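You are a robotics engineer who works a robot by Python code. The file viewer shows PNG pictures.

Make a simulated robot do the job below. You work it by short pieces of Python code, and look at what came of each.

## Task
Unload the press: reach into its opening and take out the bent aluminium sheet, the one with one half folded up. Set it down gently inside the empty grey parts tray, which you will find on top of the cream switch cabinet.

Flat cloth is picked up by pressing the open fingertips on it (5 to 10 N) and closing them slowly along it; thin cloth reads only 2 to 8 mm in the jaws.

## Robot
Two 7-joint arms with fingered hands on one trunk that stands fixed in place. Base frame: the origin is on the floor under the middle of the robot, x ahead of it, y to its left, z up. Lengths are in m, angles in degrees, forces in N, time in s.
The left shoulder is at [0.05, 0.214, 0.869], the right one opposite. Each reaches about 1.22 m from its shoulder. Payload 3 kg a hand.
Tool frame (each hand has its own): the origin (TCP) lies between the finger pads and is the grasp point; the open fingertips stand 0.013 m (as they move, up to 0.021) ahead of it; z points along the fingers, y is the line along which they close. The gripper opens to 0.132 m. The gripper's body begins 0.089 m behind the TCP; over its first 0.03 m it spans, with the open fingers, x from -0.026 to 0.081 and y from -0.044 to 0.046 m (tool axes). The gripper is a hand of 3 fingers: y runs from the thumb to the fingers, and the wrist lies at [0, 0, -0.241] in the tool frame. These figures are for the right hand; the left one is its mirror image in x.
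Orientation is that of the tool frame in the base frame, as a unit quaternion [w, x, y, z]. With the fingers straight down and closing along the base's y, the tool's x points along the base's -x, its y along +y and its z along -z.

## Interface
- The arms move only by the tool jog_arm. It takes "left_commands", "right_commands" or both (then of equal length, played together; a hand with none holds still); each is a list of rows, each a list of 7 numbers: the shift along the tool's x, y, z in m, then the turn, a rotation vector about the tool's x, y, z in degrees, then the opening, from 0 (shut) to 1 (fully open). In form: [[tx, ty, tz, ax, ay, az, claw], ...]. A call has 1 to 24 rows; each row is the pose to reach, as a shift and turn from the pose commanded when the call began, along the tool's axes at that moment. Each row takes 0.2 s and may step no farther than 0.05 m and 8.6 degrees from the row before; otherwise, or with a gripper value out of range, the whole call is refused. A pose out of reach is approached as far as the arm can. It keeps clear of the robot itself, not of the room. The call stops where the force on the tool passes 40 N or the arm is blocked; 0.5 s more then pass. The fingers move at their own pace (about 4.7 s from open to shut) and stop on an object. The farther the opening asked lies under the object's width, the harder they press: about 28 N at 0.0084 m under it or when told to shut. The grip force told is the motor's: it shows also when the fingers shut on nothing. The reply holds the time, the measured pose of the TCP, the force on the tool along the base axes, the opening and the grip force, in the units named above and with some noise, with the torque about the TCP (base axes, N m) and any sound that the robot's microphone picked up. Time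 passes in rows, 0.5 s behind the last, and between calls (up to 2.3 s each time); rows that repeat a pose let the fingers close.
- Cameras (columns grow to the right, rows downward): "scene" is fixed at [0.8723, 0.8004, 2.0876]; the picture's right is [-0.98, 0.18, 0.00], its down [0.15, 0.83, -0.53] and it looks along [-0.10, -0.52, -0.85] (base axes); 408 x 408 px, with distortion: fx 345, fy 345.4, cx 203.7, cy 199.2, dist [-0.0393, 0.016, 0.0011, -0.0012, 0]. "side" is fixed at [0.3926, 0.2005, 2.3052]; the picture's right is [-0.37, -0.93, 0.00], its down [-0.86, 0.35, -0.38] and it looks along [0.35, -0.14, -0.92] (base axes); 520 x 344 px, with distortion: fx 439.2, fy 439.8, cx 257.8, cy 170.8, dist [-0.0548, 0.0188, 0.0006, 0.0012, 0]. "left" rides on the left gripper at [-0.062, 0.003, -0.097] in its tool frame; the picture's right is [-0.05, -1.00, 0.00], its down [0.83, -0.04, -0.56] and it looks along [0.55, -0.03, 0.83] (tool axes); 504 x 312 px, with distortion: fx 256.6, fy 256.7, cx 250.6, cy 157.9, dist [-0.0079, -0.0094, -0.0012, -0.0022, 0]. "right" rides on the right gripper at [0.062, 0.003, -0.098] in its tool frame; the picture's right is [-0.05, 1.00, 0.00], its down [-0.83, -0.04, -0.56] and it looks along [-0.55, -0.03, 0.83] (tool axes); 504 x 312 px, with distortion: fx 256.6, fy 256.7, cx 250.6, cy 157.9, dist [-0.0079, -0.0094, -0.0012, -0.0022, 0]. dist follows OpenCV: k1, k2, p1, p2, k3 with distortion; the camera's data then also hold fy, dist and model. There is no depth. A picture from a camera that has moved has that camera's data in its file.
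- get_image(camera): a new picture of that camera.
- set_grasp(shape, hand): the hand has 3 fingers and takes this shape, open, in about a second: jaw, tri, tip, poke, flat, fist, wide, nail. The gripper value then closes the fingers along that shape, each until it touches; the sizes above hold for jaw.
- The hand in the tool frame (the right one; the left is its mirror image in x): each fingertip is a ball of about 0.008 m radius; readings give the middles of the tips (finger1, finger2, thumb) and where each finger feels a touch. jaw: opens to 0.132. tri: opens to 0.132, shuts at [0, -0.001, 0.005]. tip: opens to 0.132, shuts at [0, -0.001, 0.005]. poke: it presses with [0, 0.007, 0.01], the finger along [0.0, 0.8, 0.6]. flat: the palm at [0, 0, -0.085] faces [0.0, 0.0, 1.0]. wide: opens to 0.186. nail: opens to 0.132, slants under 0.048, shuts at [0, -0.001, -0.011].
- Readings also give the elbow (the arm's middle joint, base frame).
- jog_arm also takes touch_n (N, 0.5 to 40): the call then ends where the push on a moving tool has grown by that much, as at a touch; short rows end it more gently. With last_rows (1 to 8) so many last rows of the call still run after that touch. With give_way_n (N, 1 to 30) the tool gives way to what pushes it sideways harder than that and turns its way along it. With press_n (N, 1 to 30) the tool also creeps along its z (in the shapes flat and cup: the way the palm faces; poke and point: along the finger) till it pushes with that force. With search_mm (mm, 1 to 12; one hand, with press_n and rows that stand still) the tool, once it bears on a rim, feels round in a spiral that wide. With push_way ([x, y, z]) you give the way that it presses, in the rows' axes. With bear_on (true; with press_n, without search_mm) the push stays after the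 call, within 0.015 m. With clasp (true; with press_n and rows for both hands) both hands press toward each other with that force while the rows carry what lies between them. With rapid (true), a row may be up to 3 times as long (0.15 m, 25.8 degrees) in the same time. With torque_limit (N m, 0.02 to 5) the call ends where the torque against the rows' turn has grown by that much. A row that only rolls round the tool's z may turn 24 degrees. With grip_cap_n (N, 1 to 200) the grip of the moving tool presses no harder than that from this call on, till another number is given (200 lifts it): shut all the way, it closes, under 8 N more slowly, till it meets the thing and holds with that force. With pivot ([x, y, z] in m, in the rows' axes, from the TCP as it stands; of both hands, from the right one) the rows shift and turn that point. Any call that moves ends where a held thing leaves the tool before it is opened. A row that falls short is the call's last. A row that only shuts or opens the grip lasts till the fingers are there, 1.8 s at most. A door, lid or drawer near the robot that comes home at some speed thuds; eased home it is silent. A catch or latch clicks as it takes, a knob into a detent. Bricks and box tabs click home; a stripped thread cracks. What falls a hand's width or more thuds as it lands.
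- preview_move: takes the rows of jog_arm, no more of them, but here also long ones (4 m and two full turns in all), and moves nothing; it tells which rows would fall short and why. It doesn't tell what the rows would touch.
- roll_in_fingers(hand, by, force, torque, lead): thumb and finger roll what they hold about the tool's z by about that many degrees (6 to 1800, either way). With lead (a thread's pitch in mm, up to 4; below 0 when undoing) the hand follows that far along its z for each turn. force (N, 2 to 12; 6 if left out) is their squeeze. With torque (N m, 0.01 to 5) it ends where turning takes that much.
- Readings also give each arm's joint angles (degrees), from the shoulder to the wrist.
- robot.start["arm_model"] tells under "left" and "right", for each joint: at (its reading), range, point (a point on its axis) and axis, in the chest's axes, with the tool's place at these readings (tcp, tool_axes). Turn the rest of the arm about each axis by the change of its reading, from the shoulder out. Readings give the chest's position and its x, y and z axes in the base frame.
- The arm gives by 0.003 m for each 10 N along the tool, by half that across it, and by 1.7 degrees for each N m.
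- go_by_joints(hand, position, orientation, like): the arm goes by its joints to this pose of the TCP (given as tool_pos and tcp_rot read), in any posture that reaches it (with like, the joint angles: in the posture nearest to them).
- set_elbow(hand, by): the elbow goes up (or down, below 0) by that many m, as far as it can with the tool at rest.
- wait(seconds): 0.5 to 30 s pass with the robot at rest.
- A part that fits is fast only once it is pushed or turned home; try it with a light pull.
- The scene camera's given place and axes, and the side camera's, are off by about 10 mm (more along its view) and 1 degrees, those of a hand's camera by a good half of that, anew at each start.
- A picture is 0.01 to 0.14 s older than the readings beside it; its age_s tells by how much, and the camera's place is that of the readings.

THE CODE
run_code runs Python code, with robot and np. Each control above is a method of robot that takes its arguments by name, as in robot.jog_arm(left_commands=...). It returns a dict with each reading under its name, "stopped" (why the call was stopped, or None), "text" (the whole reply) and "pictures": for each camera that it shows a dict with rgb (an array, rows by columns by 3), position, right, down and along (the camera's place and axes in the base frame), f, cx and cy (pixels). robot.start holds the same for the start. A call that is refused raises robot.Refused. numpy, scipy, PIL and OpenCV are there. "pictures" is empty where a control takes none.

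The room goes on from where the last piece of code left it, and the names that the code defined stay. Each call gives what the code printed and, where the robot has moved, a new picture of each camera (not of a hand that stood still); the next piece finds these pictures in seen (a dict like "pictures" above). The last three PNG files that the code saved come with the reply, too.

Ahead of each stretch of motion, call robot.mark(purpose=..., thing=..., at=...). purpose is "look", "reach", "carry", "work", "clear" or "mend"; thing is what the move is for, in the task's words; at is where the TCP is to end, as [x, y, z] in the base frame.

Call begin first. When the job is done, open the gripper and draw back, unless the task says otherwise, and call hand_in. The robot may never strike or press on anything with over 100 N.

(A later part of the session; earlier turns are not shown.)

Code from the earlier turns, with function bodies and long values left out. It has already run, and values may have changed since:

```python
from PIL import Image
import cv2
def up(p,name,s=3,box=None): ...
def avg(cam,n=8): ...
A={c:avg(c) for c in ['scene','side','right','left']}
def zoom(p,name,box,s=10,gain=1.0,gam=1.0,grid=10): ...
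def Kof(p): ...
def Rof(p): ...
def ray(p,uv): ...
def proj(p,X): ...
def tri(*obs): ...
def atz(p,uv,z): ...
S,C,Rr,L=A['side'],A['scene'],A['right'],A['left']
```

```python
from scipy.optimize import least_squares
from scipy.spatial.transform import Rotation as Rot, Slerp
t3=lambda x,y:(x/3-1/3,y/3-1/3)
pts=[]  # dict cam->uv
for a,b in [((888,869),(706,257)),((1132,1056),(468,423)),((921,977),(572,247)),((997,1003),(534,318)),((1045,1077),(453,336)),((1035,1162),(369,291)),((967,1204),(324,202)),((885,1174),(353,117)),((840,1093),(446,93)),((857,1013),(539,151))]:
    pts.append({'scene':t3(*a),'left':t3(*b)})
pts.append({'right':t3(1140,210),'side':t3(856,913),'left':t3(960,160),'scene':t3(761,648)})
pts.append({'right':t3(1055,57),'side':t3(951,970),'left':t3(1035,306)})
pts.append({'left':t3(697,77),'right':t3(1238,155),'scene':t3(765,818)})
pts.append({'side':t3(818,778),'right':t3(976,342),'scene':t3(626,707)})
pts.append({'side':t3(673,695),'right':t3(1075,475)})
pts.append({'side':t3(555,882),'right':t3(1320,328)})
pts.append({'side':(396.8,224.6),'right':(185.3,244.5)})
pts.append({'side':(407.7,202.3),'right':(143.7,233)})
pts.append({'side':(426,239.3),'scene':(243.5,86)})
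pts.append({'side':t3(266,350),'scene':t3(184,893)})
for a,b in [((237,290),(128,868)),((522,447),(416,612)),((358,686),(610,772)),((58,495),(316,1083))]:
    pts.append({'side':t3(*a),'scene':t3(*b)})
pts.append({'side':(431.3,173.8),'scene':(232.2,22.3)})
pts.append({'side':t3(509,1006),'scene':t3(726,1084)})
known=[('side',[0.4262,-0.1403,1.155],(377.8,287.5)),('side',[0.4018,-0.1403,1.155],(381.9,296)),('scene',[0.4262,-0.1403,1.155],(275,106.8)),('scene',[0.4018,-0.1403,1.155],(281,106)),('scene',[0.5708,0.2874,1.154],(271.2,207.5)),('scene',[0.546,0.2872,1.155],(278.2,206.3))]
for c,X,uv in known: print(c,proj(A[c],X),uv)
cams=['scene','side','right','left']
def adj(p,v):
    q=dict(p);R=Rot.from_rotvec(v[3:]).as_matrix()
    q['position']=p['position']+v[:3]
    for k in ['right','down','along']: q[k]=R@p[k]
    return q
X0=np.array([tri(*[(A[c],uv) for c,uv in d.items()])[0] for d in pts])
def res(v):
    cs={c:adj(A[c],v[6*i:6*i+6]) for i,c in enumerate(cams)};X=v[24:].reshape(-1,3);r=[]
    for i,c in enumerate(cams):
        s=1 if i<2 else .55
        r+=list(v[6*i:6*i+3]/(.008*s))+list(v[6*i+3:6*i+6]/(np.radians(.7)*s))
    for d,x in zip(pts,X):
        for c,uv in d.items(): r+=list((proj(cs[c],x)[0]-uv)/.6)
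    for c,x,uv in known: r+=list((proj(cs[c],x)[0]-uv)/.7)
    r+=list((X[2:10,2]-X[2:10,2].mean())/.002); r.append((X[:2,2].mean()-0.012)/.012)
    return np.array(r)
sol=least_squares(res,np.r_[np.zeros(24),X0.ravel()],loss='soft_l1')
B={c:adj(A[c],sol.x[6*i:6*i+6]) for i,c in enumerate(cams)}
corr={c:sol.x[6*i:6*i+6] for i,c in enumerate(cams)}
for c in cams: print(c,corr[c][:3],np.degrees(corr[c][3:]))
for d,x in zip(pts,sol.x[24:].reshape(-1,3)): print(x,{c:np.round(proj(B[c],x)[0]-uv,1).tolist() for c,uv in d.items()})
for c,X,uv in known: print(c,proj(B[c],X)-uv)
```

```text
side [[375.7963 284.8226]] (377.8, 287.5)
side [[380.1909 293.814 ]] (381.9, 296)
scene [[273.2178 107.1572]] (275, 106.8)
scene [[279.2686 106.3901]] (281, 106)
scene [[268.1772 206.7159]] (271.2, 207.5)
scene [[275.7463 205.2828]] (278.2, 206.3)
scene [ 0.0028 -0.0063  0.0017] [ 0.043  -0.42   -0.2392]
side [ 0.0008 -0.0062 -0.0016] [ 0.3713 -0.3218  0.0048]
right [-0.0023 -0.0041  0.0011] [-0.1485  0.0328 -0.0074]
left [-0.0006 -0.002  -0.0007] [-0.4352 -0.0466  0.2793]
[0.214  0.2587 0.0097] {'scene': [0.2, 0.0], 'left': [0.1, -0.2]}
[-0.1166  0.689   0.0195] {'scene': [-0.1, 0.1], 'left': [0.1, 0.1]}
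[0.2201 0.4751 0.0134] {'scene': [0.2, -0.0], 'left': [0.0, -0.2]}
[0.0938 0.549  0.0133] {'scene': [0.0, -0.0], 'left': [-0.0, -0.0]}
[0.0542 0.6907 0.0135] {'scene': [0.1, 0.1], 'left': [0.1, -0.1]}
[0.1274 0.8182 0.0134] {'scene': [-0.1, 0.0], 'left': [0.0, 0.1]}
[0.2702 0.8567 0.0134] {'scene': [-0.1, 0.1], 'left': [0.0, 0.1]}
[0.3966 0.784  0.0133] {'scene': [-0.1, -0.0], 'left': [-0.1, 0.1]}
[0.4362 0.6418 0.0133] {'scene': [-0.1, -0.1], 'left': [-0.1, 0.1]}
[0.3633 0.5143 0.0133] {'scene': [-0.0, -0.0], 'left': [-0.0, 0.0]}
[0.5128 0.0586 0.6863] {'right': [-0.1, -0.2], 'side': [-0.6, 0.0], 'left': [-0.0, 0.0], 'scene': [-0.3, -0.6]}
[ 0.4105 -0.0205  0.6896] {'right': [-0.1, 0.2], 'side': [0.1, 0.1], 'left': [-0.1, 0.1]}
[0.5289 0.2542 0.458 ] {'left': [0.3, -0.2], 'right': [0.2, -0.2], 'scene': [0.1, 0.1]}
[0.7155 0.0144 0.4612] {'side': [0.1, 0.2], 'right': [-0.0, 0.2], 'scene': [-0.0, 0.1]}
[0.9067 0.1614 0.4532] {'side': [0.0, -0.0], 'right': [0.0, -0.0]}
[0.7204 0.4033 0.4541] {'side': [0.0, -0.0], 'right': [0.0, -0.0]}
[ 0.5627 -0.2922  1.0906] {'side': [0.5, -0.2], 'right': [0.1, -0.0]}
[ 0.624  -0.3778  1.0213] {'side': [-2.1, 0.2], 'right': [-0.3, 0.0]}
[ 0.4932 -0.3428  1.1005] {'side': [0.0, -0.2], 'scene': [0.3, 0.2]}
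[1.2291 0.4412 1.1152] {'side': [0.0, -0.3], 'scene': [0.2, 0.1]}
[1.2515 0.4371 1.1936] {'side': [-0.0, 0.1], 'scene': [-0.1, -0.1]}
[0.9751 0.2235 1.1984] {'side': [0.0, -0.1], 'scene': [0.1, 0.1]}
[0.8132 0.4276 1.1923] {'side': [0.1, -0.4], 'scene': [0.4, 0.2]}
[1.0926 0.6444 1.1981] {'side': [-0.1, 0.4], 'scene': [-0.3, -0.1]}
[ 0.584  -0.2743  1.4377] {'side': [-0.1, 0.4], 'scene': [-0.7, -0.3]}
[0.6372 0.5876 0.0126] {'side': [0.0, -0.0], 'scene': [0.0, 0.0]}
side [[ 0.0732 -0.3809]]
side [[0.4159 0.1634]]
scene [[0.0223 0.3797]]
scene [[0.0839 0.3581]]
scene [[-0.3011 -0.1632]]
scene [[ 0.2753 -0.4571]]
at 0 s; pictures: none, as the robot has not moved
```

```python
S,C,Rr,L=B['side'],B['scene'],B['right'],B['left']
def ang(p,a,b,z=1.03):
    d=atz(p,b,z)-atz(p,a,z); return np.degrees(np.arctan2(d[1],d[0]))
z6s=lambda x,y:(320+x/6-.5,100+y/6-.5)
z6c=lambda x,y:(200+x/6-.5,y/6-.5)
print(ang(Rr,t3(157,136),t3(797,670)),ang(Rr,t3(0,436),t3(695,860)),ang(Rr,t3(0,286),t3(776,821)),ang(S,z6s(1200,953),z6s(214,448)),ang(C,z6c(950,124),z6c(140,840)))
th=np.radians(37.7);u=np.array([np.cos(th),np.sin(th),0]);n=np.array([-np.sin(th),np.cos(th),0]);ez=np.array([0,0,1.])
PF=np.array([u,n,ez])
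def tri2(*obs):
    M=np.zeros((2,2));b=np.zeros(2);rs=[]
    for p,uv in obs:
        o,d=ray(p,uv);o=(PF@o)[1:];d=(PF@d)[1:];d/=np.linalg.norm(d);Q=np.eye(2)-np.outer(d,d);M+=Q;b+=Q@o;rs.append((o,Q))
    X=np.linalg.solve(M,b); return X,[round(float(np.linalg.norm(Q@(X-o))),4) for o,Q in rs]
def atn(p,uv,nn):
    o,d=ray(p,uv); return PF@(o+d*(nn-o@n)/(d@n))
print('rear edge',tri2((Rr,(143.7,233)),(S,(407.7,202.3)),(C,(250,67))))
print('groove rear',tri2((Rr,(186,223.5)),(S,(399,217.6)),(C,(255,77))))
print('groove front',tri2((Rr,(186,210.5)),(S,(396,223)),(C,(256,80))))
print('top flange',tri2((Rr,(185.3,244.5)),(S,(396.8,224.6)),(C,(236,92))))
print('beam bottom',tri2((S,(410,196)),(C,(240,51))))
print('beam white bottom',tri2((S,(410,188)),(C,(240,41.5))))
for X in sol.x[24:].reshape(-1,3)[16:25]: print(PF@X)
for uv in [(410,196),(410,188),(404.5,173),(410,182),(455,139),(468,143)]: print(uv,atn(S,uv,-0.574))
for z in [1.02,1.03,1.04]:
    print(z,[PF@atz(S,uv,z) for uv in [(397.3,223.8),(422.5,236.5),(431.5,214.5),(407.7,202.3)]],[PF@atz(Rr,uv,z) for uv in [(184,204.3),(143.7,233)]])
print('robot',PF@np.array([0.05,-0.214,0.869]),PF@np.array([0.05,0.214,0.869]),PF@np.array([0.414,-0.214,1.16]),PF@np.array([0.558,0.214,1.16]))
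# column
print('col floor',PF@atz(S,t3(895,828),0),PF@atz(S,t3(708,712),0.0),PF@atz(C,t3(655,690),0),PF@atz(Rr,t3(865,215),0))
```

```text
37.76783948764704 38.19975023404452 37.93505209381053 38.00131987466898 37.82661498829162
rear edge (array([-0.6887,  1.0165]), [0.0016, 0.0021, 0.0036])
groove rear (array([-0.6294,  1.0143]), [0.0009, 0.0009, 0.0017])
groove front (array([-0.6084,  1.0179]), [0.0019, 0.0016, 0.0034])
top flange (array([-0.5755,  1.093 ]), [0.0018, 0.0022, 0.0039])
beam bottom (array([-0.5743,  1.2953]), [0.0, 0.0])
beam white bottom (array([-0.5702,  1.3418]), [0.0, 0.0])
[ 0.2665 -0.5753  1.0906]
[ 0.2627 -0.6805  1.0213]
[ 0.1806 -0.5729  1.1005]
[ 1.2423 -0.4025  1.1152]
[ 1.2575 -0.4195  1.1936]
[ 0.9082 -0.4195  1.1984]
[ 0.9049 -0.159   1.1923]
[ 1.2586 -0.1583  1.1981]
[ 0.2943 -0.5742  1.4377]
(410, 196) [ 0.2958 -0.574   1.2959]
(410, 188) [ 0.3087 -0.574   1.3343]
(404.5, 173) [ 0.3404 -0.574   1.3885]
(410, 182) [ 0.3179 -0.574   1.3615]
(455, 139) [ 0.3066 -0.574   1.5925]
(468, 143) [ 0.2844 -0.574   1.5988]
1.02 [array([ 0.2577, -0.6055,  1.02  ]), array([ 0.1762, -0.6073,  1.02  ]), array([ 0.1784, -0.6851,  1.02  ]), array([ 0.2572, -0.6847,  1.02  ])] [array([ 0.2637, -0.5975,  1.02  ]), array([ 0.2635, -0.6817,  1.02  ])]
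1.03 [array([ 0.259 , -0.6015,  1.03  ]), array([ 0.1781, -0.6033,  1.03  ]), array([ 0.1804, -0.6805,  1.03  ]), array([ 0.2585, -0.6801,  1.03  ])] [array([ 0.2587, -0.5885,  1.03  ]), array([ 0.2585, -0.6692,  1.03  ])]
1.04 [array([ 0.2603, -0.5974,  1.04  ]), array([ 0.1801, -0.5992,  1.04  ]), array([ 0.1824, -0.6758,  1.04  ]), array([ 0.2599, -0.6754,  1.04  ])] [array([ 0.2537, -0.5794,  1.04  ]), array([ 0.2536, -0.6567,  1.04  ])]
robot [-0.0913 -0.1999  0.869 ] [0.1704 0.1387 0.869 ] [ 0.1967 -0.4225  1.16  ] [ 0.5724 -0.1719  1.16  ]
col floor [ 0.4546 -0.5033  0.    ] [ 0.8401 -0.5151  0.    ] [ 0.3281 -0.5526  0.    ] [ 0.5174 -0.4694  0.    ]
at 0 s; pictures: none, as the robot has not moved
```

```python
th=np.radians(37.9);u=np.array([np.cos(th),np.sin(th),0]);n=np.array([-np.sin(th),np.cos(th),0]);PF=np.array([u,n,ez])
def triv(*obs):
    M=np.zeros((2,2));b=np.zeros(2);rs=[]
    for p,uv in obs:
        o,d=ray(p,uv);o=(PF@o)[:2];d=(PF@d)[:2];d/=np.linalg.norm(d);Q=np.eye(2)-np.outer(d,d);M+=Q;b+=Q@o;rs.append((o,Q))
    X=np.linalg.solve(M,b); return X,[round(float(np.linalg.norm(Q@(X-o))),4) for o,Q in rs]
print('col FR',triv((S,t3(1235,0)),(S,t3(1045,460)),(C,t3(693,0)),(C,t3(660,600)),(Rr,t3(1150,870)),(Rr,t3(960,410))))
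print('col FL',triv((S,t3(562,0)),(S,t3(700,690)),(C,t3(403,0)),(C,t3(515,660)),(Rr,t3(1075,510))))
print('die front',tri2((Rr,t3(400,370)),(S,(380,234)),(C,(245,103))))
print('rail',tri2((Rr,t3(560,350)),(S,(380,247)),(C,(245,116))))
SEG=0.0757
def Rx(a):c,s=np.cos(a),np.sin(a);return np.array([[1,0,0],[0,c,-s],[0,s,c]])
def Ry(a):c,s=np.cos(a),np.sin(a);return np.array([[c,0,s],[0,1,0],[-s,0,c]])
def Rz(a):c,s=np.cos(a),np.sin(a);return np.array([[c,-s,0],[s,c,0],[0,0,1]])
def fk(q,hand='left'):
    q=np.radians(q);s=1 if hand=='left' else -1
    p=np.array([0.05,0.2137*s,0.9555]);R=Rz(s*q[0]);P=[];Ax=[]
    for f,a,k,ax in [(Ry,q[1],3,1),(Rx,-s*q[2],2,0),(Ry,q[3],4,1)]:
        M=f(a)
        for i in range(k):
            P.append(p);Ax.append(R[:,ax]);R=R@M;p=p+R[:,2]*SEG
    P.append(p);R=R@Rz(-s*q[4]);Ax.append(R[:,1]);p=p+R[:,2]*0.0655
    M=Ry(q[5])
    for i in range(3):
        P.append(p);Ax.append(R[:,1]);R=R@M;p=p+R[:,2]*(SEG if i<2 else 0.2413)
    R=R@Rz(-s*q[6]+np.pi/2)
    return p,R,np.array(P),np.array(Ax)
for h in ['left','right']:
    m=robot.start['arm_model'][h];p,R,P_,_=fk(m['at'],h);print(p,m['tcp'],'\n',R,'\n',P_[[2,4,8,9,12]]-[0,0,.954]-np.array(m['point'])[1:6])
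```

```text
col FR (array([ 0.4622, -0.4541]), [0.0012, 0.0004, 0.0006, 0.0015, 0.0034, 0.0026])
col FL (array([ 0.7729, -0.4487]), [0.0057, 0.0039, 0.0011, 0.0025, 0.0021])
die front (array([-0.5511,  1.0225]), [0.0015, 0.0005, 0.002])
rail (array([-0.5315,  0.9701]), [0.002, 0.0004, 0.0016])
[0.5588 0.2137 1.1604] [0.559, 0.2138, 0.2052] 
 [[-1.      0.0001 -0.    ]
 [ 0.0001  1.     -0.    ]
 [ 0.     -0.     -1.    ]] 
 [[-0.     -0.      0.0014]
 [-0.     -0.0001  0.0012]
 [-0.0001  0.      0.0011]
 [-0.0002  0.      0.001 ]
 [-0.0003  0.      0.0012]]
[ 0.4134 -0.2137  1.1605] [0.4136, -0.2138, 0.2052] 
 [[-1.      0.0001  0.    ]
 [ 0.0001  1.      0.0002]
 [-0.      0.0002 -1.    ]] 
 [[-0.0001  0.      0.0014]
 [-0.0001  0.      0.0012]
 [-0.0002  0.      0.0011]
 [-0.0002 -0.      0.0011]
 [-0.0002  0.      0.0013]]
at 0 s; pictures: none, as the robot has not moved
```

```python
from PIL import ImageDraw
def overlay(p,name,box,s,polys,gam=0.8):
    im=zoom(p,name,box,s,gam=gam);d=ImageDraw.Draw(im)
    for X in polys:
        uv=(proj(p,X)-box[:2]+.5)*s
        d.line([tuple(a) for a in uv],fill=(255,0,0),width=1)
    im.save(name)
def circles(q,hand,r=0.04,w=0.05):
    p,R,P_,Ax=fk(q,hand);out=[]
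    for i,(c,a) in enumerate(zip(P_,Ax)):
        if i==9: continue
        e1=np.cross(a,[.3,.5,.8]);e1/=np.linalg.norm(e1);e2=np.cross(a,e1);t=np.linspace(0,2*np.pi,25)[:,None]
        for sg in(-1,1): out.append(c+sg*w*a+r*(np.cos(t)*e1+np.sin(t)*e2))
    return out
ql=robot.start['left_joint angles'];qr=robot.start['right_joint angles']
pl=circles(ql,'left',.04,.04)+circles(qr,'right',.04,.04)
overlay(C,'a.png',(240,0,408,230),6,pl)
overlay(S,'b.png',(170,220,520,344),4,pl)
zoom(S,'c.png',(0,50,230,300),5)
```

```text
at 0 s; pictures: a.png, b.png, c.png
```

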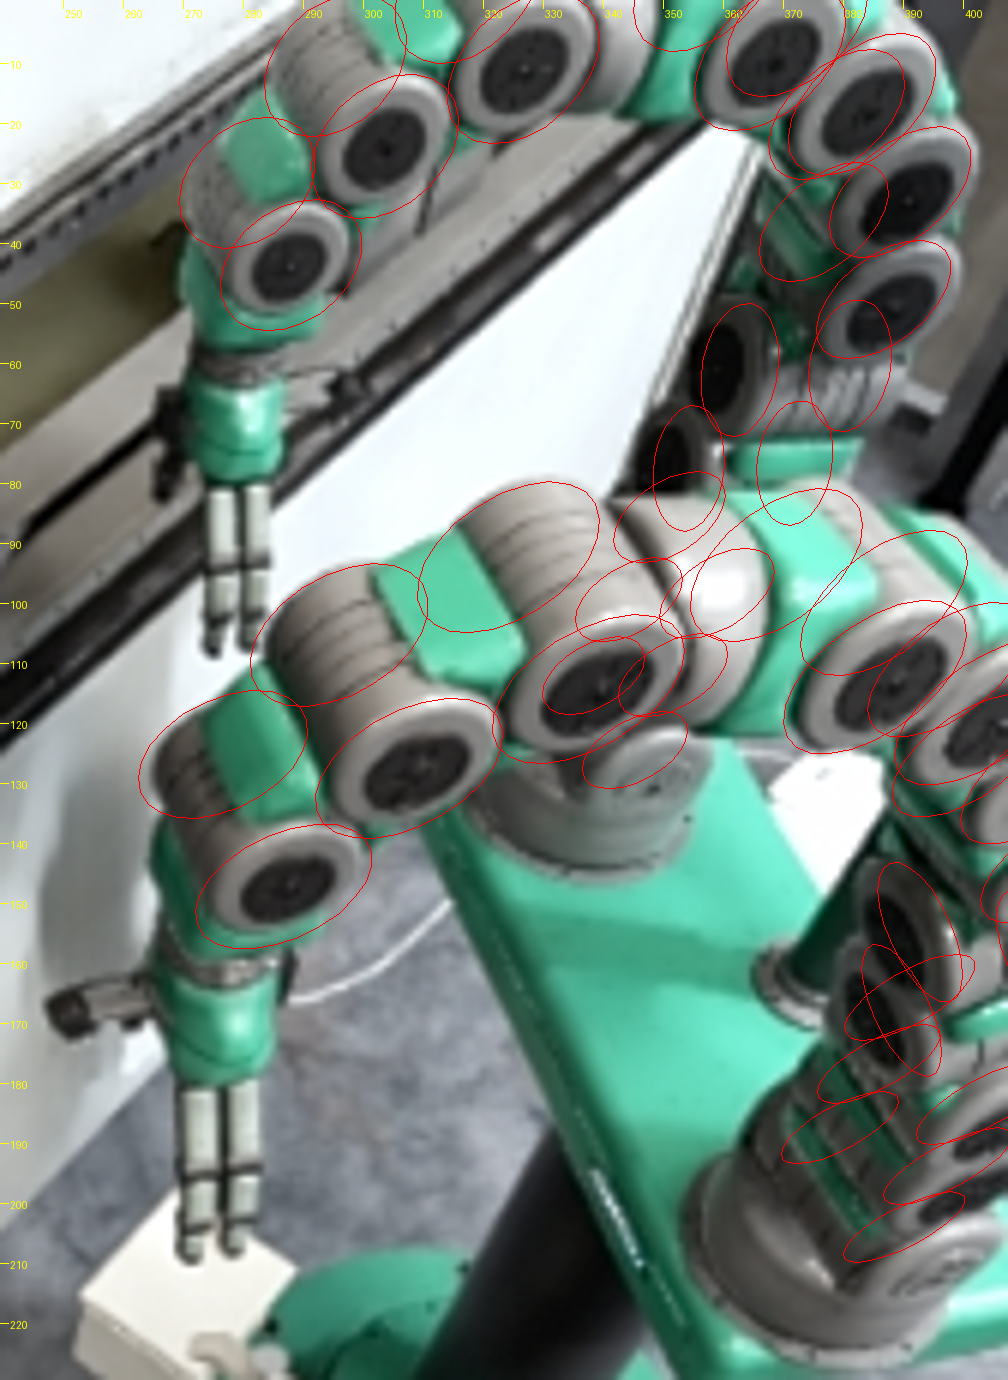

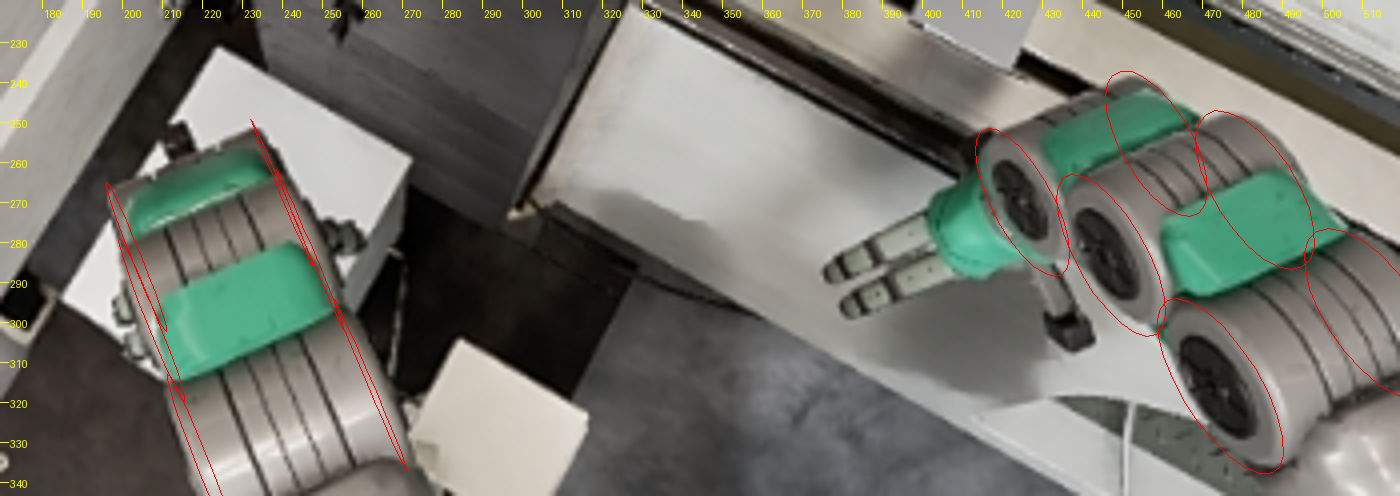

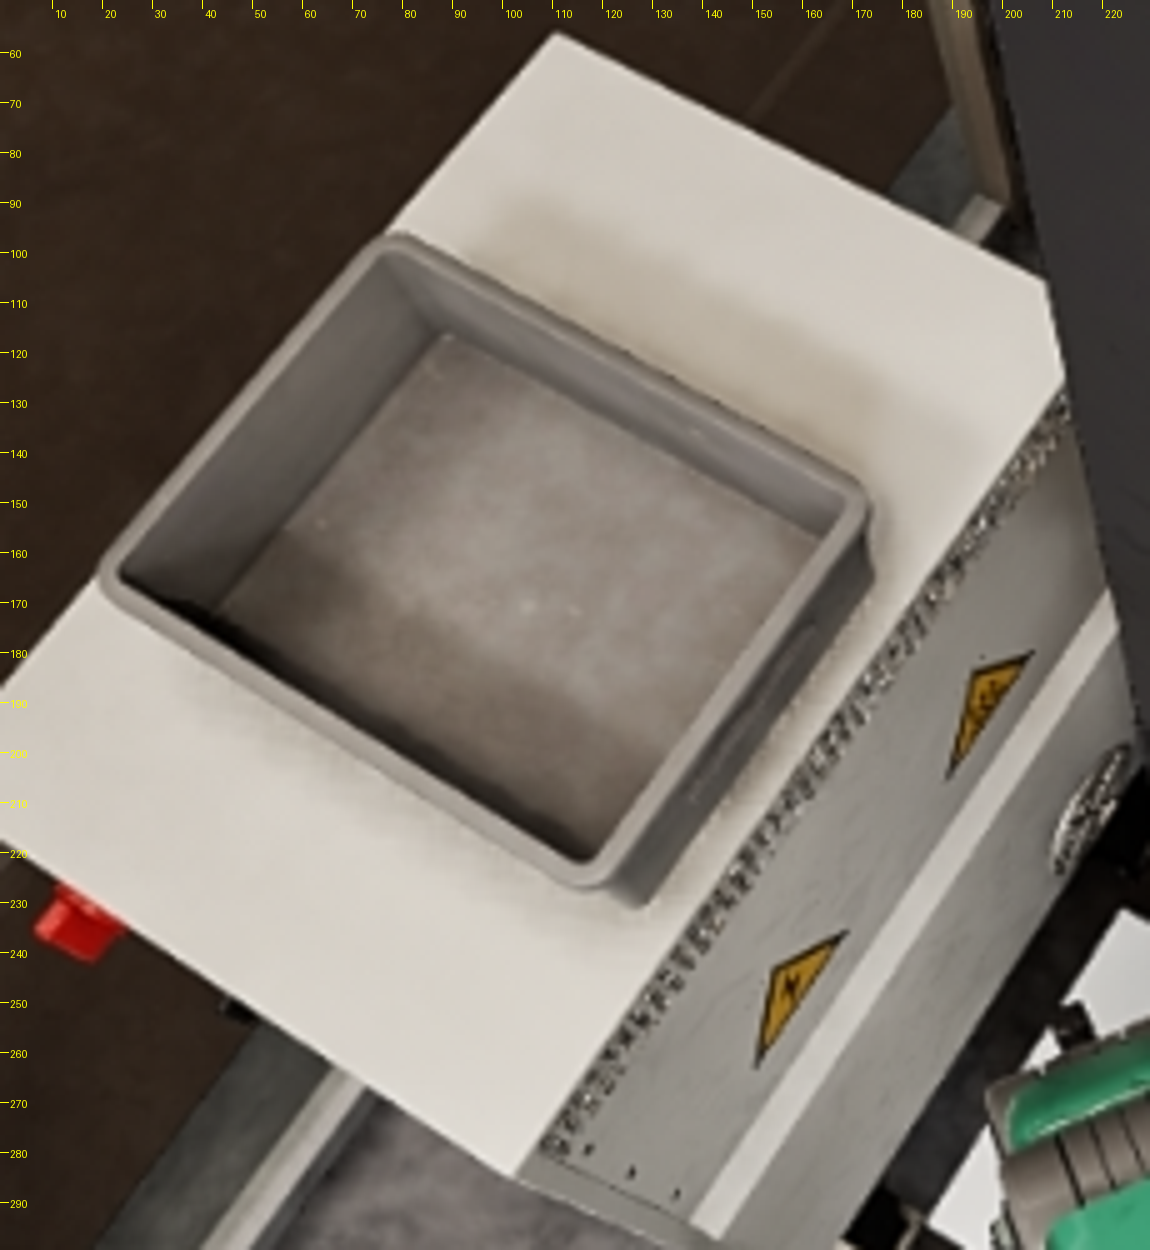

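```python
z5=lambda x,y:(x/5-.5,50+y/5-.5)
for nm,a,b in [('in1',z5(388,249),t3(139,869)),('in2',z5(853,495),t3(416,622)),('in3',z5(587,868),t3(600,772)),('in4',z5(116,576),t3(317,1067)),('floor',z5(447,334),t3(184,893)),('spot',z5(528,605),t3(392,858))]:
    X,e=tri((S,a),(C,b));print(nm,PF@X,e)
print([PF@atz(S,z5(*p),1.11) for p in [(517,1178),(556,32),(1062,380),(0,842)]])
lo=np.array([-141,-24,-36,-17,-164,-39,-172.]);hi=np.array([141,37,36,37,164,39,172.])
def ik(p,R,q0,hand='left',w=0.002):
    g=np.array([1,3,2,4,1,3,1.])
    def f(q):
        pp,RR,_,_=fk(q,hand)
        return np.r_[pp-p,0.3*Rot.from_matrix(RR@R.T).as_rotvec(),w*np.radians(q-q0)*g]
    s=least_squares(f,np.clip(q0,lo+1.01,hi-1.01),bounds=(lo+1,hi-1),x_scale=10)
    return s.x,np.linalg.norm(s.fun[:6])
tt=np.linspace(0,2*np.pi,12,endpoint=False)[:,None]
def handpts(gap=0.03,hand='left'):
    s=-1 if hand=='left' else 1;o=[]
    for z in np.arange(-0.24,-0.14,0.015): o.append(np.c_[0.036*np.cos(tt),0.036*np.sin(tt),np.full(12,z)])
    for z in np.arange(-0.14,-0.08,0.01): o.append(np.c_[0.028*np.sign(np.cos(tt))*abs(np.cos(tt))**.6,0.046*np.sign(np.sin(tt))*abs(np.sin(tt))**.6,np.full(12,z)])
    for z in np.linspace(-0.085,0.013,10):
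        y=np.interp(z,[-0.085,-0.04,0.013],[0.046,0.046+gap/4,gap/2+0.016]);xw=np.interp(z,[-0.085,0.013],[0.024,0.02])
        o.append(np.array([[xw,y,z],[-xw,y,z],[xw,y-.016,z],[-xw,y-.016,z],[.011,-y,z],[-.011,-y,z]]))
    o.append(np.array([[s*0.083,y,z] for y in(-.015,.02) for z in(-.125,-.088)]))
    return np.vstack(o)
def cloud(q,hand='left',gap=0.03):
    p,R,P_,Ax=fk(q,hand);o=[]
    for c,a in zip(P_,Ax):
        e1=np.cross(a,[.3,.5,.8]);e1/=np.linalg.norm(e1);e2=np.cross(a,e1)
        for sg in(-1,1): o.append(c+sg*.04*a+.04*(np.cos(tt)*e1+np.sin(tt)*e2))
    o.append(p+handpts(gap,hand)@R.T)
    return np.vstack(o)
BOX={'beam':([-.7,-.8,1.28],[.46,-.57,2.3]),'cyl':([-.7,-.8,1.58],[.31,-.45,2.3]),'col':([.455,-1.2,0],[.78,-.45,2.5]),'colR':([-.95,-1.2,0],[-.6,-.45,2.5]),'die':([-.7,-.69,0],[.46,-.548,1.02]),'rail':([-.7,-.69,0],[.46,-.52,.98]),
 'rimU':([.9,-.425,1.1],[.915,-.155,1.197]),'rimN':([.9,-.168,1.1],[1.26,-.155,1.197]),'rimF':([.9,-.425,1.1],[1.26,-.41,1.197]),'cab':([.86,-.6,0],[1.3,0,1.11])}
def clr(X):
    Y=X@PF.T;out={}
    for k,(a,b) in BOX.items():
        d=np.maximum(np.array(a)-Y,Y-np.array(b));out[k]=round(float((np.linalg.norm(np.maximum(d,0),axis=1)+np.minimum(d.max(1),0)).min()),3)
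    return out
def near(X,th=0.08): return {k:v for k,v in clr(X).items() if v<th}
def graspR(phi,lean=18):
    f=np.sin(np.radians(lean))*n+np.cos(np.radians(lean))*ez;y=np.cos(np.radians(lean))*n-np.sin(np.radians(lean))*ez
    z=-np.cos(np.radians(phi))*f+np.sin(np.radians(phi))*u
    return np.c_[np.cross(y,z),y,z]
W=lambda *a:PF.T@np.array(a,float)
for phi in [35,45,55,65]:
    R=graspR(phi);q,e=ik(W(.205,-.58,1.08),R,np.array([-60,15,0,10,-50,30,88.]))
    print('phi',phi,q.round(0),round(e,4),near(cloud(q,gap=.05)))
    for uu,nn in [(.99,-.25),(1.02,-.25),(1.05,-.25),(1.08,-.25)]:
      for yaw in [-5,-20]:
        q,e=ik(W(uu,nn,1.176),Rz(np.radians(yaw))@R,np.array([12,20,0,5,0,20,88.]))
        print('    ',uu,nn,yaw,q.round(0),round(e,4),near(cloud(q)))
```

```text
in1 [ 1.2495 -0.4121  1.1994] [0.0, 0.0]
in2 [ 0.915  -0.4164  1.198 ] [0.0015, 0.0015]
in3 [ 0.9134 -0.1685  1.2006] [0.0005, 0.0005]
in4 [ 1.2493 -0.1696  1.1985] [0.0007, 0.0007]
floor [ 1.241  -0.4083  1.1126] [0.0007, 0.0007]
spot [ 1.0853 -0.2881  1.1049] [0.0, 0.0]
[array([ 0.8822, -0.0177,  1.11  ]), array([ 1.3257, -0.6275,  1.11  ]), array([ 0.8868, -0.5735,  1.11  ]), array([ 1.2605, -0.0139,  1.11  ])]
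phi 35 [-117.   22.   29.   -5.  -57.   32.  171.] 0.0001 {'beam': 0.013, 'die': 0.026, 'rail': 0.066}
     0.99 -0.25 -5 [ 13.  23.   0.  -5.   3.  30. 116.] 0.0115 {'rimU': 0.012, 'rimN': 0.014, 'cab': 0.031}
     0.99 -0.25 -20 [ 17.  23.   1.  -5.  14.  30. 101.] 0.0187 {'rimU': 0.017, 'rimN': -0.0, 'cab': 0.028}
     1.02 -0.25 -5 [ 14.  23.   0.  -5.   3.  29. 115.] 0.0291 {'rimU': 0.019, 'rimN': 0.007, 'cab': 0.024}
     1.02 -0.25 -20 [ 17.  23.   1.  -5.  15.  29. 100.] 0.0368 {'rimU': 0.021, 'rimN': -0.004, 'cab': 0.022}
     1.05 -0.25 -5 [ 15.  24.   0.  -5.   4.  27. 114.] 0.0473 {'rimU': 0.026, 'rimN': 0.001, 'cab': 0.018}
     1.05 -0.25 -20 [18. 24.  1. -4. 15. 28. 99.] 0.0553 {'rimU': 0.028, 'rimN': -0.005, 'cab': 0.016}
     1.08 -0.25 -5 [ 16.  24.   0.  -4.   4.  26. 114.] 0.0659 {'rimU': 0.03, 'rimN': -0.004, 'cab': 0.012}
     1.08 -0.25 -20 [19. 24.  1. -4. 15. 27. 98.] 0.0742 {'rimU': 0.033, 'rimN': -0.005, 'cab': 0.01}
phi 45 [-115.   26.   28.   -6.  -59.   33.  171.] 0.0001 {'beam': 0.02, 'die': 0.025, 'rail': 0.065}
     0.99 -0.25 -5 [ 10.  17.   1.   5.  -5.  20. 119.] 0.0 {'rimU': 0.007, 'rimN': 0.017, 'cab': 0.034}
     0.99 -0.25 -20 [12. 18.  3.  4. 11. 21. 96.] 0.0 {'rimU': 0.016, 'rimN': 0.005, 'cab': 0.034}
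     1.02 -0.25 -5 [ 11.  21.   1.  -1.  -3.  24. 117.] 0.0001 {'rimU': 0.028, 'rimN': 0.017, 'cab': 0.034}
     1.02 -0.25 -20 [ 17.  23.   1.  -4.  13.  27. 100.] 0.0018 {'rimU': 0.036, 'rimN': 0.005, 'cab': 0.034}
     1.05 -0.25 -5 [ 14.  24.  -0.  -4.  -2.  25. 117.] 0.0158 {'rimU': 0.035, 'rimN': 0.012, 'cab': 0.029}
     1.05 -0.25 -20 [ 18.  24.   1.  -4.  13.  26. 100.] 0.0207 {'rimU': 0.04, 'rimN': -0.003, 'cab': 0.027}
     1.08 -0.25 -5 [ 15.  24.  -0.  -4.  -1.  24. 116.] 0.0347 {'rimU': 0.035, 'rimN': 0.005, 'cab': 0.022}
     1.08 -0.25 -20 [18. 24.  1. -4. 14. 24. 99.] 0.04 {'rimU': 0.036, 'rimN': -0.006, 'cab': 0.021}
phi 55 [-112.   29.   26.   -8.  -61.   34.  171.] 0.0001 {'beam': 0.024, 'die': 0.025, 'rail': 0.065}
     0.99 -0.25 -5 [ 18.  15.  -6.  11.  -8.  12. 131.] 0.0001 {'rimU': -0.003, 'rimN': 0.017, 'cab': 0.034}
     0.99 -0.25 -20 [ 9. 15.  4. 11.  8. 12. 95.] 0.0 {'rimU': 0.001, 'rimN': 0.004, 'cab': 0.034}
     1.02 -0.25 -5 [ 13.  17.  -2.   8. -11.  14. 127.] 0.0 {'rimU': 0.011, 'rimN': 0.017, 'cab': 0.034}
     1.02 -0.25 -20 [10. 17.  4.  8.  9. 14. 95.] 0.0 {'rimU': 0.02, 'rimN': 0.004, 'cab': 0.034}
     1.05 -0.25 -5 [  9.  20.   2.   4. -11.  17. 122.] 0.0 {'rimU': 0.027, 'rimN': 0.017, 'cab': 0.034}
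     1.05 -0.25 -20 [13. 20.  3.  3. 11. 17. 96.] 0.0 {'rimU': 0.033, 'rimN': 0.004, 'cab': 0.034}
     1.08 -0.25 -5 [ 13.  25.  -0.  -4.  -7.  22. 119.] 0.0055 {'rimU': 0.035, 'rimN': 0.015, 'cab': 0.032}
     1.08 -0.25 -20 [ 17.  25.   0.  -4.  11.  22. 100.] 0.0071 {'rimU': 0.041, 'rimN': 0.002, 'cab': 0.031}
phi 65 [-108.   32.   23.   -9.  -66.   35.  171.] 0.0001 {'beam': 0.049, 'die': 0.025, 'rail': 0.065}
     0.99 -0.25 -5 [ 33.  13. -18.  12.  -8.   8. 149.] 0.0001 {'rimU': -0.007, 'rimN': 0.017, 'cab': 0.034}
     0.99 -0.25 -20 [ 9. 13.  3. 15.  7.  4. 96.] 0.0001 {'rimU': -0.007, 'rimN': -0.001, 'cab': 0.034}
     1.02 -0.25 -5 [ 29.  15. -14.  11. -15.   9. 148.] 0.0001 {'rimU': -0.004, 'rimN': 0.017, 'cab': 0.034}
     1.02 -0.25 -20 [ 8. 15.  5. 13.  7.  6. 95.] 0.0 {'rimU': -0.0, 'rimN': -0.002, 'cab': 0.034}
     1.05 -0.25 -5 [ 22.  17.  -8.   9. -21.  10. 144.] 0.0001 {'rimU': 0.004, 'rimN': 0.017, 'cab': 0.034}
     1.05 -0.25 -20 [ 8. 17.  5. 10.  9.  8. 93.] 0.0 {'rimU': 0.008, 'rimN': -0.002, 'cab': 0.034}
     1.08 -0.25 -5 [  1.  20.   6.   5. -25.  12. 131.] 0.0001 {'rimU': 0.014, 'rimN': 0.017, 'cab': 0.034}
     1.08 -0.25 -20 [10. 20.  4.  6. 10. 11. 94.] 0.0 {'rimU': 0.02, 'rimN': -0.002, 'cab': 0.034}
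at 0 s; pictures: none, as the robot has not moved
```

```python
def ik3(p,R,q3,q0,hand='left'):
    def f(v):
        q=np.insert(v,2,q3);pp,RR,_,_=fk(q,hand)
        return np.r_[pp-p,0.3*Rot.from_matrix(RR@R.T).as_rotvec()]
    s=least_squares(f,np.delete(np.array(q0,float),2),x_scale=10)
    return np.insert(s.x,2,q3),np.linalg.norm(s.fun)
for phi in [-45,-35,-25,25,35,45,55]:
  for q3 in [-15,-5,5,15]:
    R=graspR(phi)
    if phi<0: R=R@Rz(np.pi)
    q,e=ik3(W(.22-.015*np.sign(phi),-.58,1.08),R,q3,[-55,15,0,10,-phi,30,180 if phi>0 else 0])
    print(phi,q.round(0),round(e,4),near(cloud(q,gap=.05)), (PF@fk(q)[2][6]).round(2))
```

```text
-45 [ -2.  19. -15.   5.  65.  33. -21.] 0.0 {'beam': 0.005, 'col': -0.035, 'die': 0.031, 'rail': 0.071} [ 0.34 -0.13  1.24]
-45 [-18.  18.  -5.   8.  54.  33. -27.] 0.0 {'beam': 0.006, 'col': -0.034, 'die': 0.031, 'rail': 0.071} [ 0.32 -0.14  1.26]
-45 [-34.  18.   5.   8.  42.  33. -28.] 0.0 {'beam': 0.006, 'col': -0.033, 'die': 0.031, 'rail': 0.071} [ 0.3  -0.15  1.26]
-45 [-49.  18.  15.   6.  31.  35. -28.] 0.0 {'beam': 0.006, 'col': -0.032, 'die': 0.031, 'rail': 0.071} [ 0.28 -0.16  1.24]
-35 [ -5.  16. -15.   7.  58.  31. -21.] 0.0 {'beam': 0.006, 'col': -0.0, 'die': 0.031, 'rail': 0.071} [ 0.31 -0.12  1.27]
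-35 [-22.  16.  -5.   9.  46.  31. -26.] 0.0 {'beam': 0.003, 'col': 0.002, 'die': 0.031, 'rail': 0.071} [ 0.29 -0.13  1.28]
-35 [-37.  16.   5.   9.  32.  31. -26.] 0.0 {'beam': 0.003, 'col': 0.002, 'die': 0.031, 'rail': 0.071} [ 0.28 -0.14  1.28]
-35 [-53.  16.  15.   7.  20.  32. -25.] 0.0 {'beam': 0.003, 'col': 0.003, 'die': 0.031, 'rail': 0.071} [ 0.26 -0.14  1.27]
-25 [ -9.  15. -15.   8.  51.  30. -20.] 0.0 {'beam': 0.011, 'col': 0.047, 'die': 0.032, 'rail': 0.072} [ 0.28 -0.12  1.29]
-25 [-26.  15.  -5.  10.  37.  29. -22.] 0.0 {'beam': 0.01, 'col': 0.047, 'die': 0.032, 'rail': 0.072} [ 0.26 -0.12  1.3 ]
-25 [-41.  15.   5.  10.  22.  29. -22.] 0.0 {'beam': 0.01, 'col': 0.047, 'die': 0.032, 'rail': 0.072} [ 0.25 -0.12  1.3 ]
-25 [-58.  15.  15.   8.   8.  30. -21.] 0.0 {'beam': 0.01, 'col': 0.048, 'die': 0.032, 'rail': 0.072} [ 0.24 -0.13  1.29]
25 [-39.  13. -15.  11.  -5.  27. 193.] 0.0 {'beam': 0.014, 'die': 0.028, 'rail': 0.068} [ 0.13 -0.11  1.31]
25 [-55.  13.  -5.  12. -20.  26. 196.] 0.0 {'beam': 0.013, 'die': 0.028, 'rail': 0.068} [ 0.13 -0.11  1.32]
25 [-69.  13.   5.  12. -36.  26. 197.] 0.0 {'beam': 0.012, 'die': 0.028, 'rail': 0.068} [ 0.13 -0.11  1.32]
25 [-85.  13.  15.  11. -51.  28. 197.] 0.0 {'beam': 0.012, 'die': 0.028, 'rail': 0.068} [ 0.12 -0.11  1.31]
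35 [-44.  14. -15.  10. -16.  28. 200.] 0.0 {'beam': 0.006, 'die': 0.026, 'rail': 0.066} [ 0.11 -0.12  1.29]
35 [-59.  14.  -5.  12. -31.  28. 202.] 0.0 {'beam': 0.004, 'die': 0.026, 'rail': 0.066} [ 0.11 -0.12  1.31]
35 [-74.  14.   5.  12. -46.  28. 203.] 0.0 {'beam': 0.004, 'die': 0.026, 'rail': 0.066} [ 0.1  -0.12  1.31]
35 [-89.  14.  15.  11. -60.  29. 202.] 0.0 {'beam': 0.005, 'die': 0.026, 'rail': 0.066} [ 0.1  -0.12  1.3 ]
45 [-48.  15. -15.  10. -27.  30. 206.] 0.0 {'beam': 0.007, 'die': 0.025, 'rail': 0.065} [ 0.1  -0.14  1.28]
45 [-63.  15.  -5.  12. -41.  29. 208.] 0.0 {'beam': 0.006, 'die': 0.025, 'rail': 0.065} [ 0.09 -0.14  1.29]
45 [-77.  15.   5.  12. -55.  30. 208.] 0.0 {'beam': 0.006, 'die': 0.025, 'rail': 0.065} [ 0.08 -0.13  1.29]
45 [-93.  15.  15.  10. -68.  30. 205.] 0.0 {'beam': 0.007, 'die': 0.025, 'rail': 0.065} [ 0.07 -0.13  1.28]
55 [-51.  17. -15.   9. -38.  32. 210.] 0.0 {'beam': 0.021, 'die': 0.025, 'rail': 0.065} [ 0.08 -0.15  1.26]
55 [-66.  17.  -5.  11. -50.  31. 211.] 0.0 {'beam': 0.021, 'die': 0.025, 'rail': 0.065} [ 0.07 -0.15  1.27]
55 [-80.  17.   5.  11. -62.  31. 211.] 0.0 {'beam': 0.021, 'die': 0.025, 'rail': 0.065} [ 0.06 -0.15  1.27]
55 [-95.  17.  15.   9. -75.  32. 208.] 0.0 {'beam': 0.021, 'die': 0.025, 'rail': 0.065} [ 0.04 -0.14  1.25]
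at 0 s; pictures: none, as the robot has not moved
```

```python
def q2R(q): return Rot.from_quat([q[1],q[2],q[3],q[0]]).as_matrix()
def R2q(R): x=Rot.from_matrix(R).as_quat(); return [x[3],x[0],x[1],x[2]]
def toolR(head,tilt):
    h=np.cos(np.radians(head))*u+np.sin(np.radians(head))*n
    z=np.sin(np.radians(tilt))*h-np.cos(np.radians(tilt))*ez;y=np.cross(ez,h)
    return np.c_[np.cross(y,z),y,z]
cmd={h:(np.array(robot.start[h+'_tool_pos']),q2R(robot.start[h+'_tcp_rot'])) for h in['left','right']}
def row(h,p,R,g):
    p0,R0=cmd[h];return [float(a) for a in np.r_[R0.T@(p-p0),np.degrees(Rot.from_matrix(R0.T@R).as_rotvec()),g]]
def tcp_off(t,s=0.052,dz=0.016,lean=18):
    # TCP from the bend line: (forward, up)
    t=np.radians(t);l=np.radians(lean);return -s*np.sin(l)+dz*np.sin(t), s*np.cos(l)-dz*np.cos(t)+.001
for t in [50,55,60,65]:
  for head in [-10]:
    for uu in [1.03,1.05,1.07,1.09,1.11,1.13]:
        p=W(uu,-.265,1.112+tcp_off(t)[1]);R=toolR(head,t)
        q,e=ik(p,R,np.array([12,20,0,5,0,20,88.]))
        if e>.012: continue
        r=robot.preview_move(left_commands=[row('left',p+[0,0,.0],R,.7)])
        print(t,head,uu,q.round(0),round(e,4),near(cloud(q,gap=.1)),'\n     ',r['text'][:300].replace('\n',' | '))
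```

```text
50 -10 1.03 [  8.  23.  -0.  -2. -16.  24. 109.] 0.0002 {'rimU': 0.012, 'rimN': 0.02, 'rimF': 0.077, 'cab': 0.018} 
      every row is in reach | left fingertips at the last pose, as now bent (base frame): [[0.952, 0.495, 1.157], [0.938, 0.488, 1.139], [1.014, 0.359, 1.149]]
50 -10 1.05 [  9.  25.  -1.  -4. -15.  25. 107.] 0.011 {'rimU': 0.015, 'rimN': 0.016, 'cab': 0.015} 
      left hand would fall short: row 1 (row 1: the arm can't take that pose from this posture; short by 0.031 m and 4.0 degrees; no clear posture reaches the last pose from here; it does with the tool turned by [-9.0, -5.0, -11.0] degrees about the base axes) | left fingertips at the last pose, as now bent
55 -10 1.03 [ 10.  20.  -2.   5. -20.  17. 117.] 0.0 {'rimU': 0.003, 'rimN': 0.02, 'rimF': 0.077, 'cab': 0.019} 
      every row is in reach | left fingertips at the last pose, as now bent (base frame): [[0.951, 0.495, 1.159], [0.939, 0.488, 1.139], [1.014, 0.359, 1.15]]
55 -10 1.05 [  8.  22.  -0.   0. -19.  20. 112.] 0.0 {'rimU': 0.013, 'rimN': 0.02, 'rimF': 0.077, 'cab': 0.019} 
      every row is in reach | left fingertips at the last pose, as now bent (base frame): [[0.967, 0.507, 1.159], [0.955, 0.501, 1.139], [1.03, 0.372, 1.15]]
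55 -10 1.07 [ 10.  25.  -1.  -4. -17.  23. 108.] 0.0079 {'rimU': 0.011, 'rimN': 0.017, 'cab': 0.017} 
      left hand would fall short: row 1 (row 1: the arm can't take that pose from this posture; short by 0.022 m and 2.0 degrees; no clear posture reaches the last pose from here; it does with the tool turned by [-8.0, -4.0, -12.0] degrees about the base axes) | left fingertips at the last pose, as now bent
60 -10 1.03 [ 16.  18.  -6.   7. -23.  14. 126.] 0.0001 {'rimU': -0.005, 'rimN': 0.02, 'rimF': 0.077, 'cab': 0.021} 
      every row is in reach | left fingertips at the last pose, as now bent (base frame): [[0.951, 0.494, 1.161], [0.94, 0.489, 1.14], [1.014, 0.359, 1.151]]
60 -10 1.05 [ 12.  20.  -3.   5. -24.  15. 121.] 0.0 {'rimU': 0.001, 'rimN': 0.02, 'rimF': 0.077, 'cab': 0.021} 
      every row is in reach | left fingertips at the last pose, as now bent (base frame): [[0.967, 0.507, 1.161], [0.956, 0.501, 1.14], [1.03, 0.372, 1.151]]
60 -10 1.07 [  8.  22.   0.   2. -22.  17. 114.] 0.0 {'rimU': 0.009, 'rimN': 0.02, 'rimF': 0.077, 'cab': 0.021} 
      every row is in reach | left fingertips at the last pose, as now bent (base frame): [[0.982, 0.519, 1.161], [0.972, 0.513, 1.14], [1.046, 0.384, 1.151]]
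60 -10 1.09 [ 10.  26.  -1.  -4. -19.  20. 109.] 0.0061 {'rimU': 0.013, 'rimN': 0.017, 'rimF': 0.079, 'cab': 0.019} 
      left hand would fall short: row 1 (row 1: the arm can't take that pose from this posture; short by 0.017 m and 2.0 degrees; no clear posture reaches the last pose from here; it does with the tool turned by [-7.0, -4.0, -13.0] degrees about the base axes) | left fingertips at the last pose, as now bent
65 -10 1.03 [ 25.  17. -13.   9. -25.  11. 135.] 0.0001 {'rimU': -0.007, 'rimN': 0.02, 'rimF': 0.077, 'cab': 0.022} 
      every row is in reach | left fingertips at the last pose, as now bent (base frame): [[0.95, 0.494, 1.163], [0.941, 0.489, 1.142], [1.015, 0.36, 1.153]]
65 -10 1.05 [ 20.  19.  -9.   7. -27.  12. 132.] 0.0001 {'rimU': -0.006, 'rimN': 0.02, 'rimF': 0.077, 'cab': 0.022} 
      every row is in reach | left fingertips at the last pose, as now bent (base frame): [[0.966, 0.506, 1.163], [0.957, 0.502, 1.141], [1.03, 0.372, 1.153]]
65 -10 1.07 [ 13.  20.  -3.   6. -29.  13. 125.] 0.0001 {'rimU': -0.004, 'rimN': 0.02, 'rimF': 0.077, 'cab': 0.022} 
      every row is in reach | left fingertips at the last pose, as now bent (base frame): [[0.982, 0.519, 1.163], [0.973, 0.514, 1.141], [1.046, 0.384, 1.153]]
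65 -10 1.09 [  7.  23.   1.   2. -26.  14. 117.] 0.0 {'rimU': 0.002, 'rimN': 0.02, 'rimF': 0.077, 'cab': 0.022} 
      every row is in reach | left fingertips at the last pose, as now bent (base frame): [[0.998, 0.531, 1.163], [0.989, 0.526, 1.141], [1.062, 0.396, 1.153]]
65 -10 1.11 [ 10.  26.  -1.  -4. -21.  18. 111.] 0.0058 {'rimU': 0.005, 'rimN': 0.017, 'rimF': 0.079, 'cab': 0.02} 
      left hand would fall short: row 1 (row 1: the arm can't take that pose from this posture; short by 0.014 m and 2.0 degrees; no clear posture reaches the last pose from here; it does with the tool turned by [-6.0, -3.0, -14.0] degrees about the base axes) | left fingertips at the last pose, as now bent
at 0 s; pictures: scene, side
```

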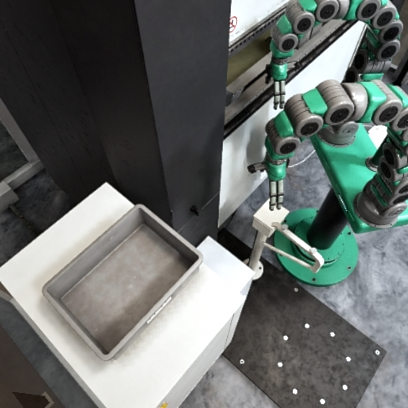

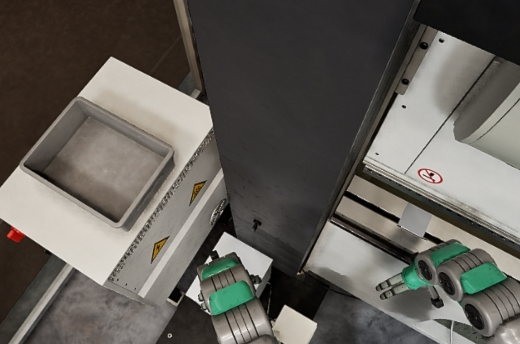

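```python
from scipy.spatial import cKDTree
from scipy.interpolate import CubicSpline, PchipInterpolator
def path(keys,N,ease=True):
    # keys: rows of (u,n,z,head,tilt,grip)
    K=np.array(keys,float);d=np.sqrt((np.diff(K[:,:3],axis=0)**2).sum(1)+(0.0058**2)*(np.diff(K[:,3:5],axis=0)**2).sum(1))+1e-6
    s=np.r_[0,np.cumsum(d)];f=PchipInterpolator(s/s[-1],K)
    t=np.arange(1,N+1)/N
    if ease: t=0.7*t+0.3*(0.5-0.5*np.cos(np.pi*t))
    return [(W(*k[:3]),toolR(k[3],k[4]),float(np.clip(k[5],0,1))) for k in f(t)]
def steps(h,ps):
    a=[cmd[h]]+[(p,R) for p,R,g in ps]
    return max(np.linalg.norm(b[0]-c[0]) for b,c in zip(a,a[1:])),max(np.degrees(Rot.from_matrix(b[1].T@c[1]).magnitude()) for b,c in zip(a,a[1:]))
def sim(h,ps,q):
    out=[]
    for p,R,g in ps:
        q,e=ik(p,R,np.array(q,float),h);out.append((q,e,cloud(q,h,g*.132)))
    return out
l0=PF@cmd['left'][0];r0=PF@cmd['right'][0];print(l0,r0)
N=18
pr=path([[*r0,-37.9,0,1],[-.09,-.43,1.20,-34,10,1]],13);pr+= [pr[-1]]*(N-13)
pl=path([[*l0,-37.9,0,1],[.36,-.30,1.16,-68,30,.93],[.217,-.47,1.15,-90,55,.87]],N)
print(steps('left',pl),steps('right',pr))
for a,b in zip(sim('left',pl,ql),sim('right',pr,qr)):
    print(a[0].round(0),round(a[1],3),near(a[2],.1),b[0].round(0),round(b[1],3),near(b[2],.1),round(cKDTree(a[2]).query(b[2])[0].min(),3))
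rl=[row('left',*a) for a in pl];rr=[row('right',*a) for a in pr]
print(robot.preview_move(left_commands=rl,right_commands=rr)['text'])
```

```text
[ 0.5715 -0.1747  1.1595] [ 0.195  -0.4234  1.16  ]
(np.float64(0.029473332295944572), np.float64(4.942630165841079)) (np.float64(0.02591375908316189), np.float64(0.9660988103896428))
[ 3.  5. -3. 17.  6. 32. 87.] 0.0 {} [  1.  -2.   0.  23.  -1.  31. -91.] 0.0 {'beam': 0.092, 'cyl': 0.067} 0.282
[ 1.  3. -3. 18.  7. 30. 86.] 0.0 {} [  3.  -3.   1.  24.  -2.  31. -93.] 0.0 {'beam': 0.093, 'cyl': 0.068} 0.278
[-1.  2. -4. 20.  8. 29. 84.] 0.0 {} [  4.  -4.   2.  25.  -3.  31. -95.] 0.0 {'beam': 0.094, 'cyl': 0.07} 0.274
[-4.  1. -4. 21.  9. 27. 83.] 0.0 {} [  7.  -5.   3.  25.  -5.  31. -97.] 0.0 {'beam': 0.096, 'cyl': 0.07} 0.27
[-7. -0. -4. 22. 10. 26. 82.] 0.0 {} [  9.  -6.   4.  26.  -6.  31. -99.] 0.0 {'beam': 0.098, 'cyl': 0.069} 0.266
[-10.  -1.  -4.  24.  11.  24.  81.] 0.0 {} [  12.   -7.    5.   26.   -8.   31. -102.] 0.0 {'beam': 0.096, 'cyl': 0.069} 0.263
[-13.  -2.  -5.  25.  13.  22.  80.] 0.0 {} [  16.   -8.    6.   26.  -10.   31. -104.] 0.0 {'beam': 0.094, 'cyl': 0.069} 0.259
[-17.  -3.  -5.  26.  14.  20.  79.] 0.0 {} [  19.   -8.    8.   26.  -13.   31. -107.] 0.0 {'beam': 0.092, 'cyl': 0.071} 0.255
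[-21.  -3.  -5.  27.  15.  18.  78.] 0.0 {} [  23.   -9.   10.   26.  -15.   32. -110.] 0.0 {'beam': 0.089, 'cyl': 0.071} 0.252
[-24.  -4.  -5.  28.  17.  16.  77.] 0.0 {} [  27.  -10.   12.   26.  -18.   32. -113.] 0.0 {'beam': 0.087, 'cyl': 0.072} 0.248
[-28.  -4.  -5.  29.  18.  15.  75.] 0.0 {} [  31.  -10.   13.   26.  -20.   33. -116.] 0.0 {'beam': 0.085, 'cyl': 0.073} 0.245
[-32.  -4.  -4.  29.  19.  13.  74.] 0.0 {} [  34.  -10.   15.   26.  -22.   33. -119.] 0.0 {'beam': 0.084, 'cyl': 0.074} 0.241
[-35.  -4.  -4.  30.  20.  11.  72.] 0.0 {} [  36.  -10.   16.   26.  -24.   34. -121.] 0.0 {'beam': 0.082, 'cyl': 0.075} 0.237
[-38.  -3.  -3.  30.  21.   9.  71.] 0.0 {} [  36.  -10.   16.   26.  -24.   34. -121.] 0.0 {'beam': 0.082, 'cyl': 0.075} 0.22
[-40.  -3.  -2.  30.  21.   7.  69.] 0.0 {} [  36.  -10.   16.   26.  -24.   34. -121.] 0.0 {'beam': 0.082, 'cyl': 0.075} 0.205
[-42.  -2.  -0.  31.  21.   5.  67.] 0.0 {} [  36.  -10.   16.   26.  -24.   34. -121.] 0.0 {'beam': 0.082, 'cyl': 0.075} 0.194
[-44.  -1.   1.  31.  20.   3.  65.] 0.0 {} [  36.  -10.   16.   26.  -24.   34. -121.] 0.0 {'beam': 0.082, 'cyl': 0.075} 0.185
[-46.  -1.   3.  31.  19.   2.  63.] 0.0 {} [  36.  -10.   16.   26.  -24.   34. -121.] 0.0 {'beam': 0.082, 'cyl': 0.075} 0.18
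every row is in reach
left fingertips at the last pose, as now bent (base frame): [[0.526, -0.2, 1.157], [0.517, -0.189, 1.138], [0.403, -0.286, 1.148]]
right fingertips at the last pose, as now bent (base frame): [[0.177, -0.321, 1.192], [0.2, -0.319, 1.196], [0.198, -0.469, 1.196]]
at 0 s; pictures: scene, side
```

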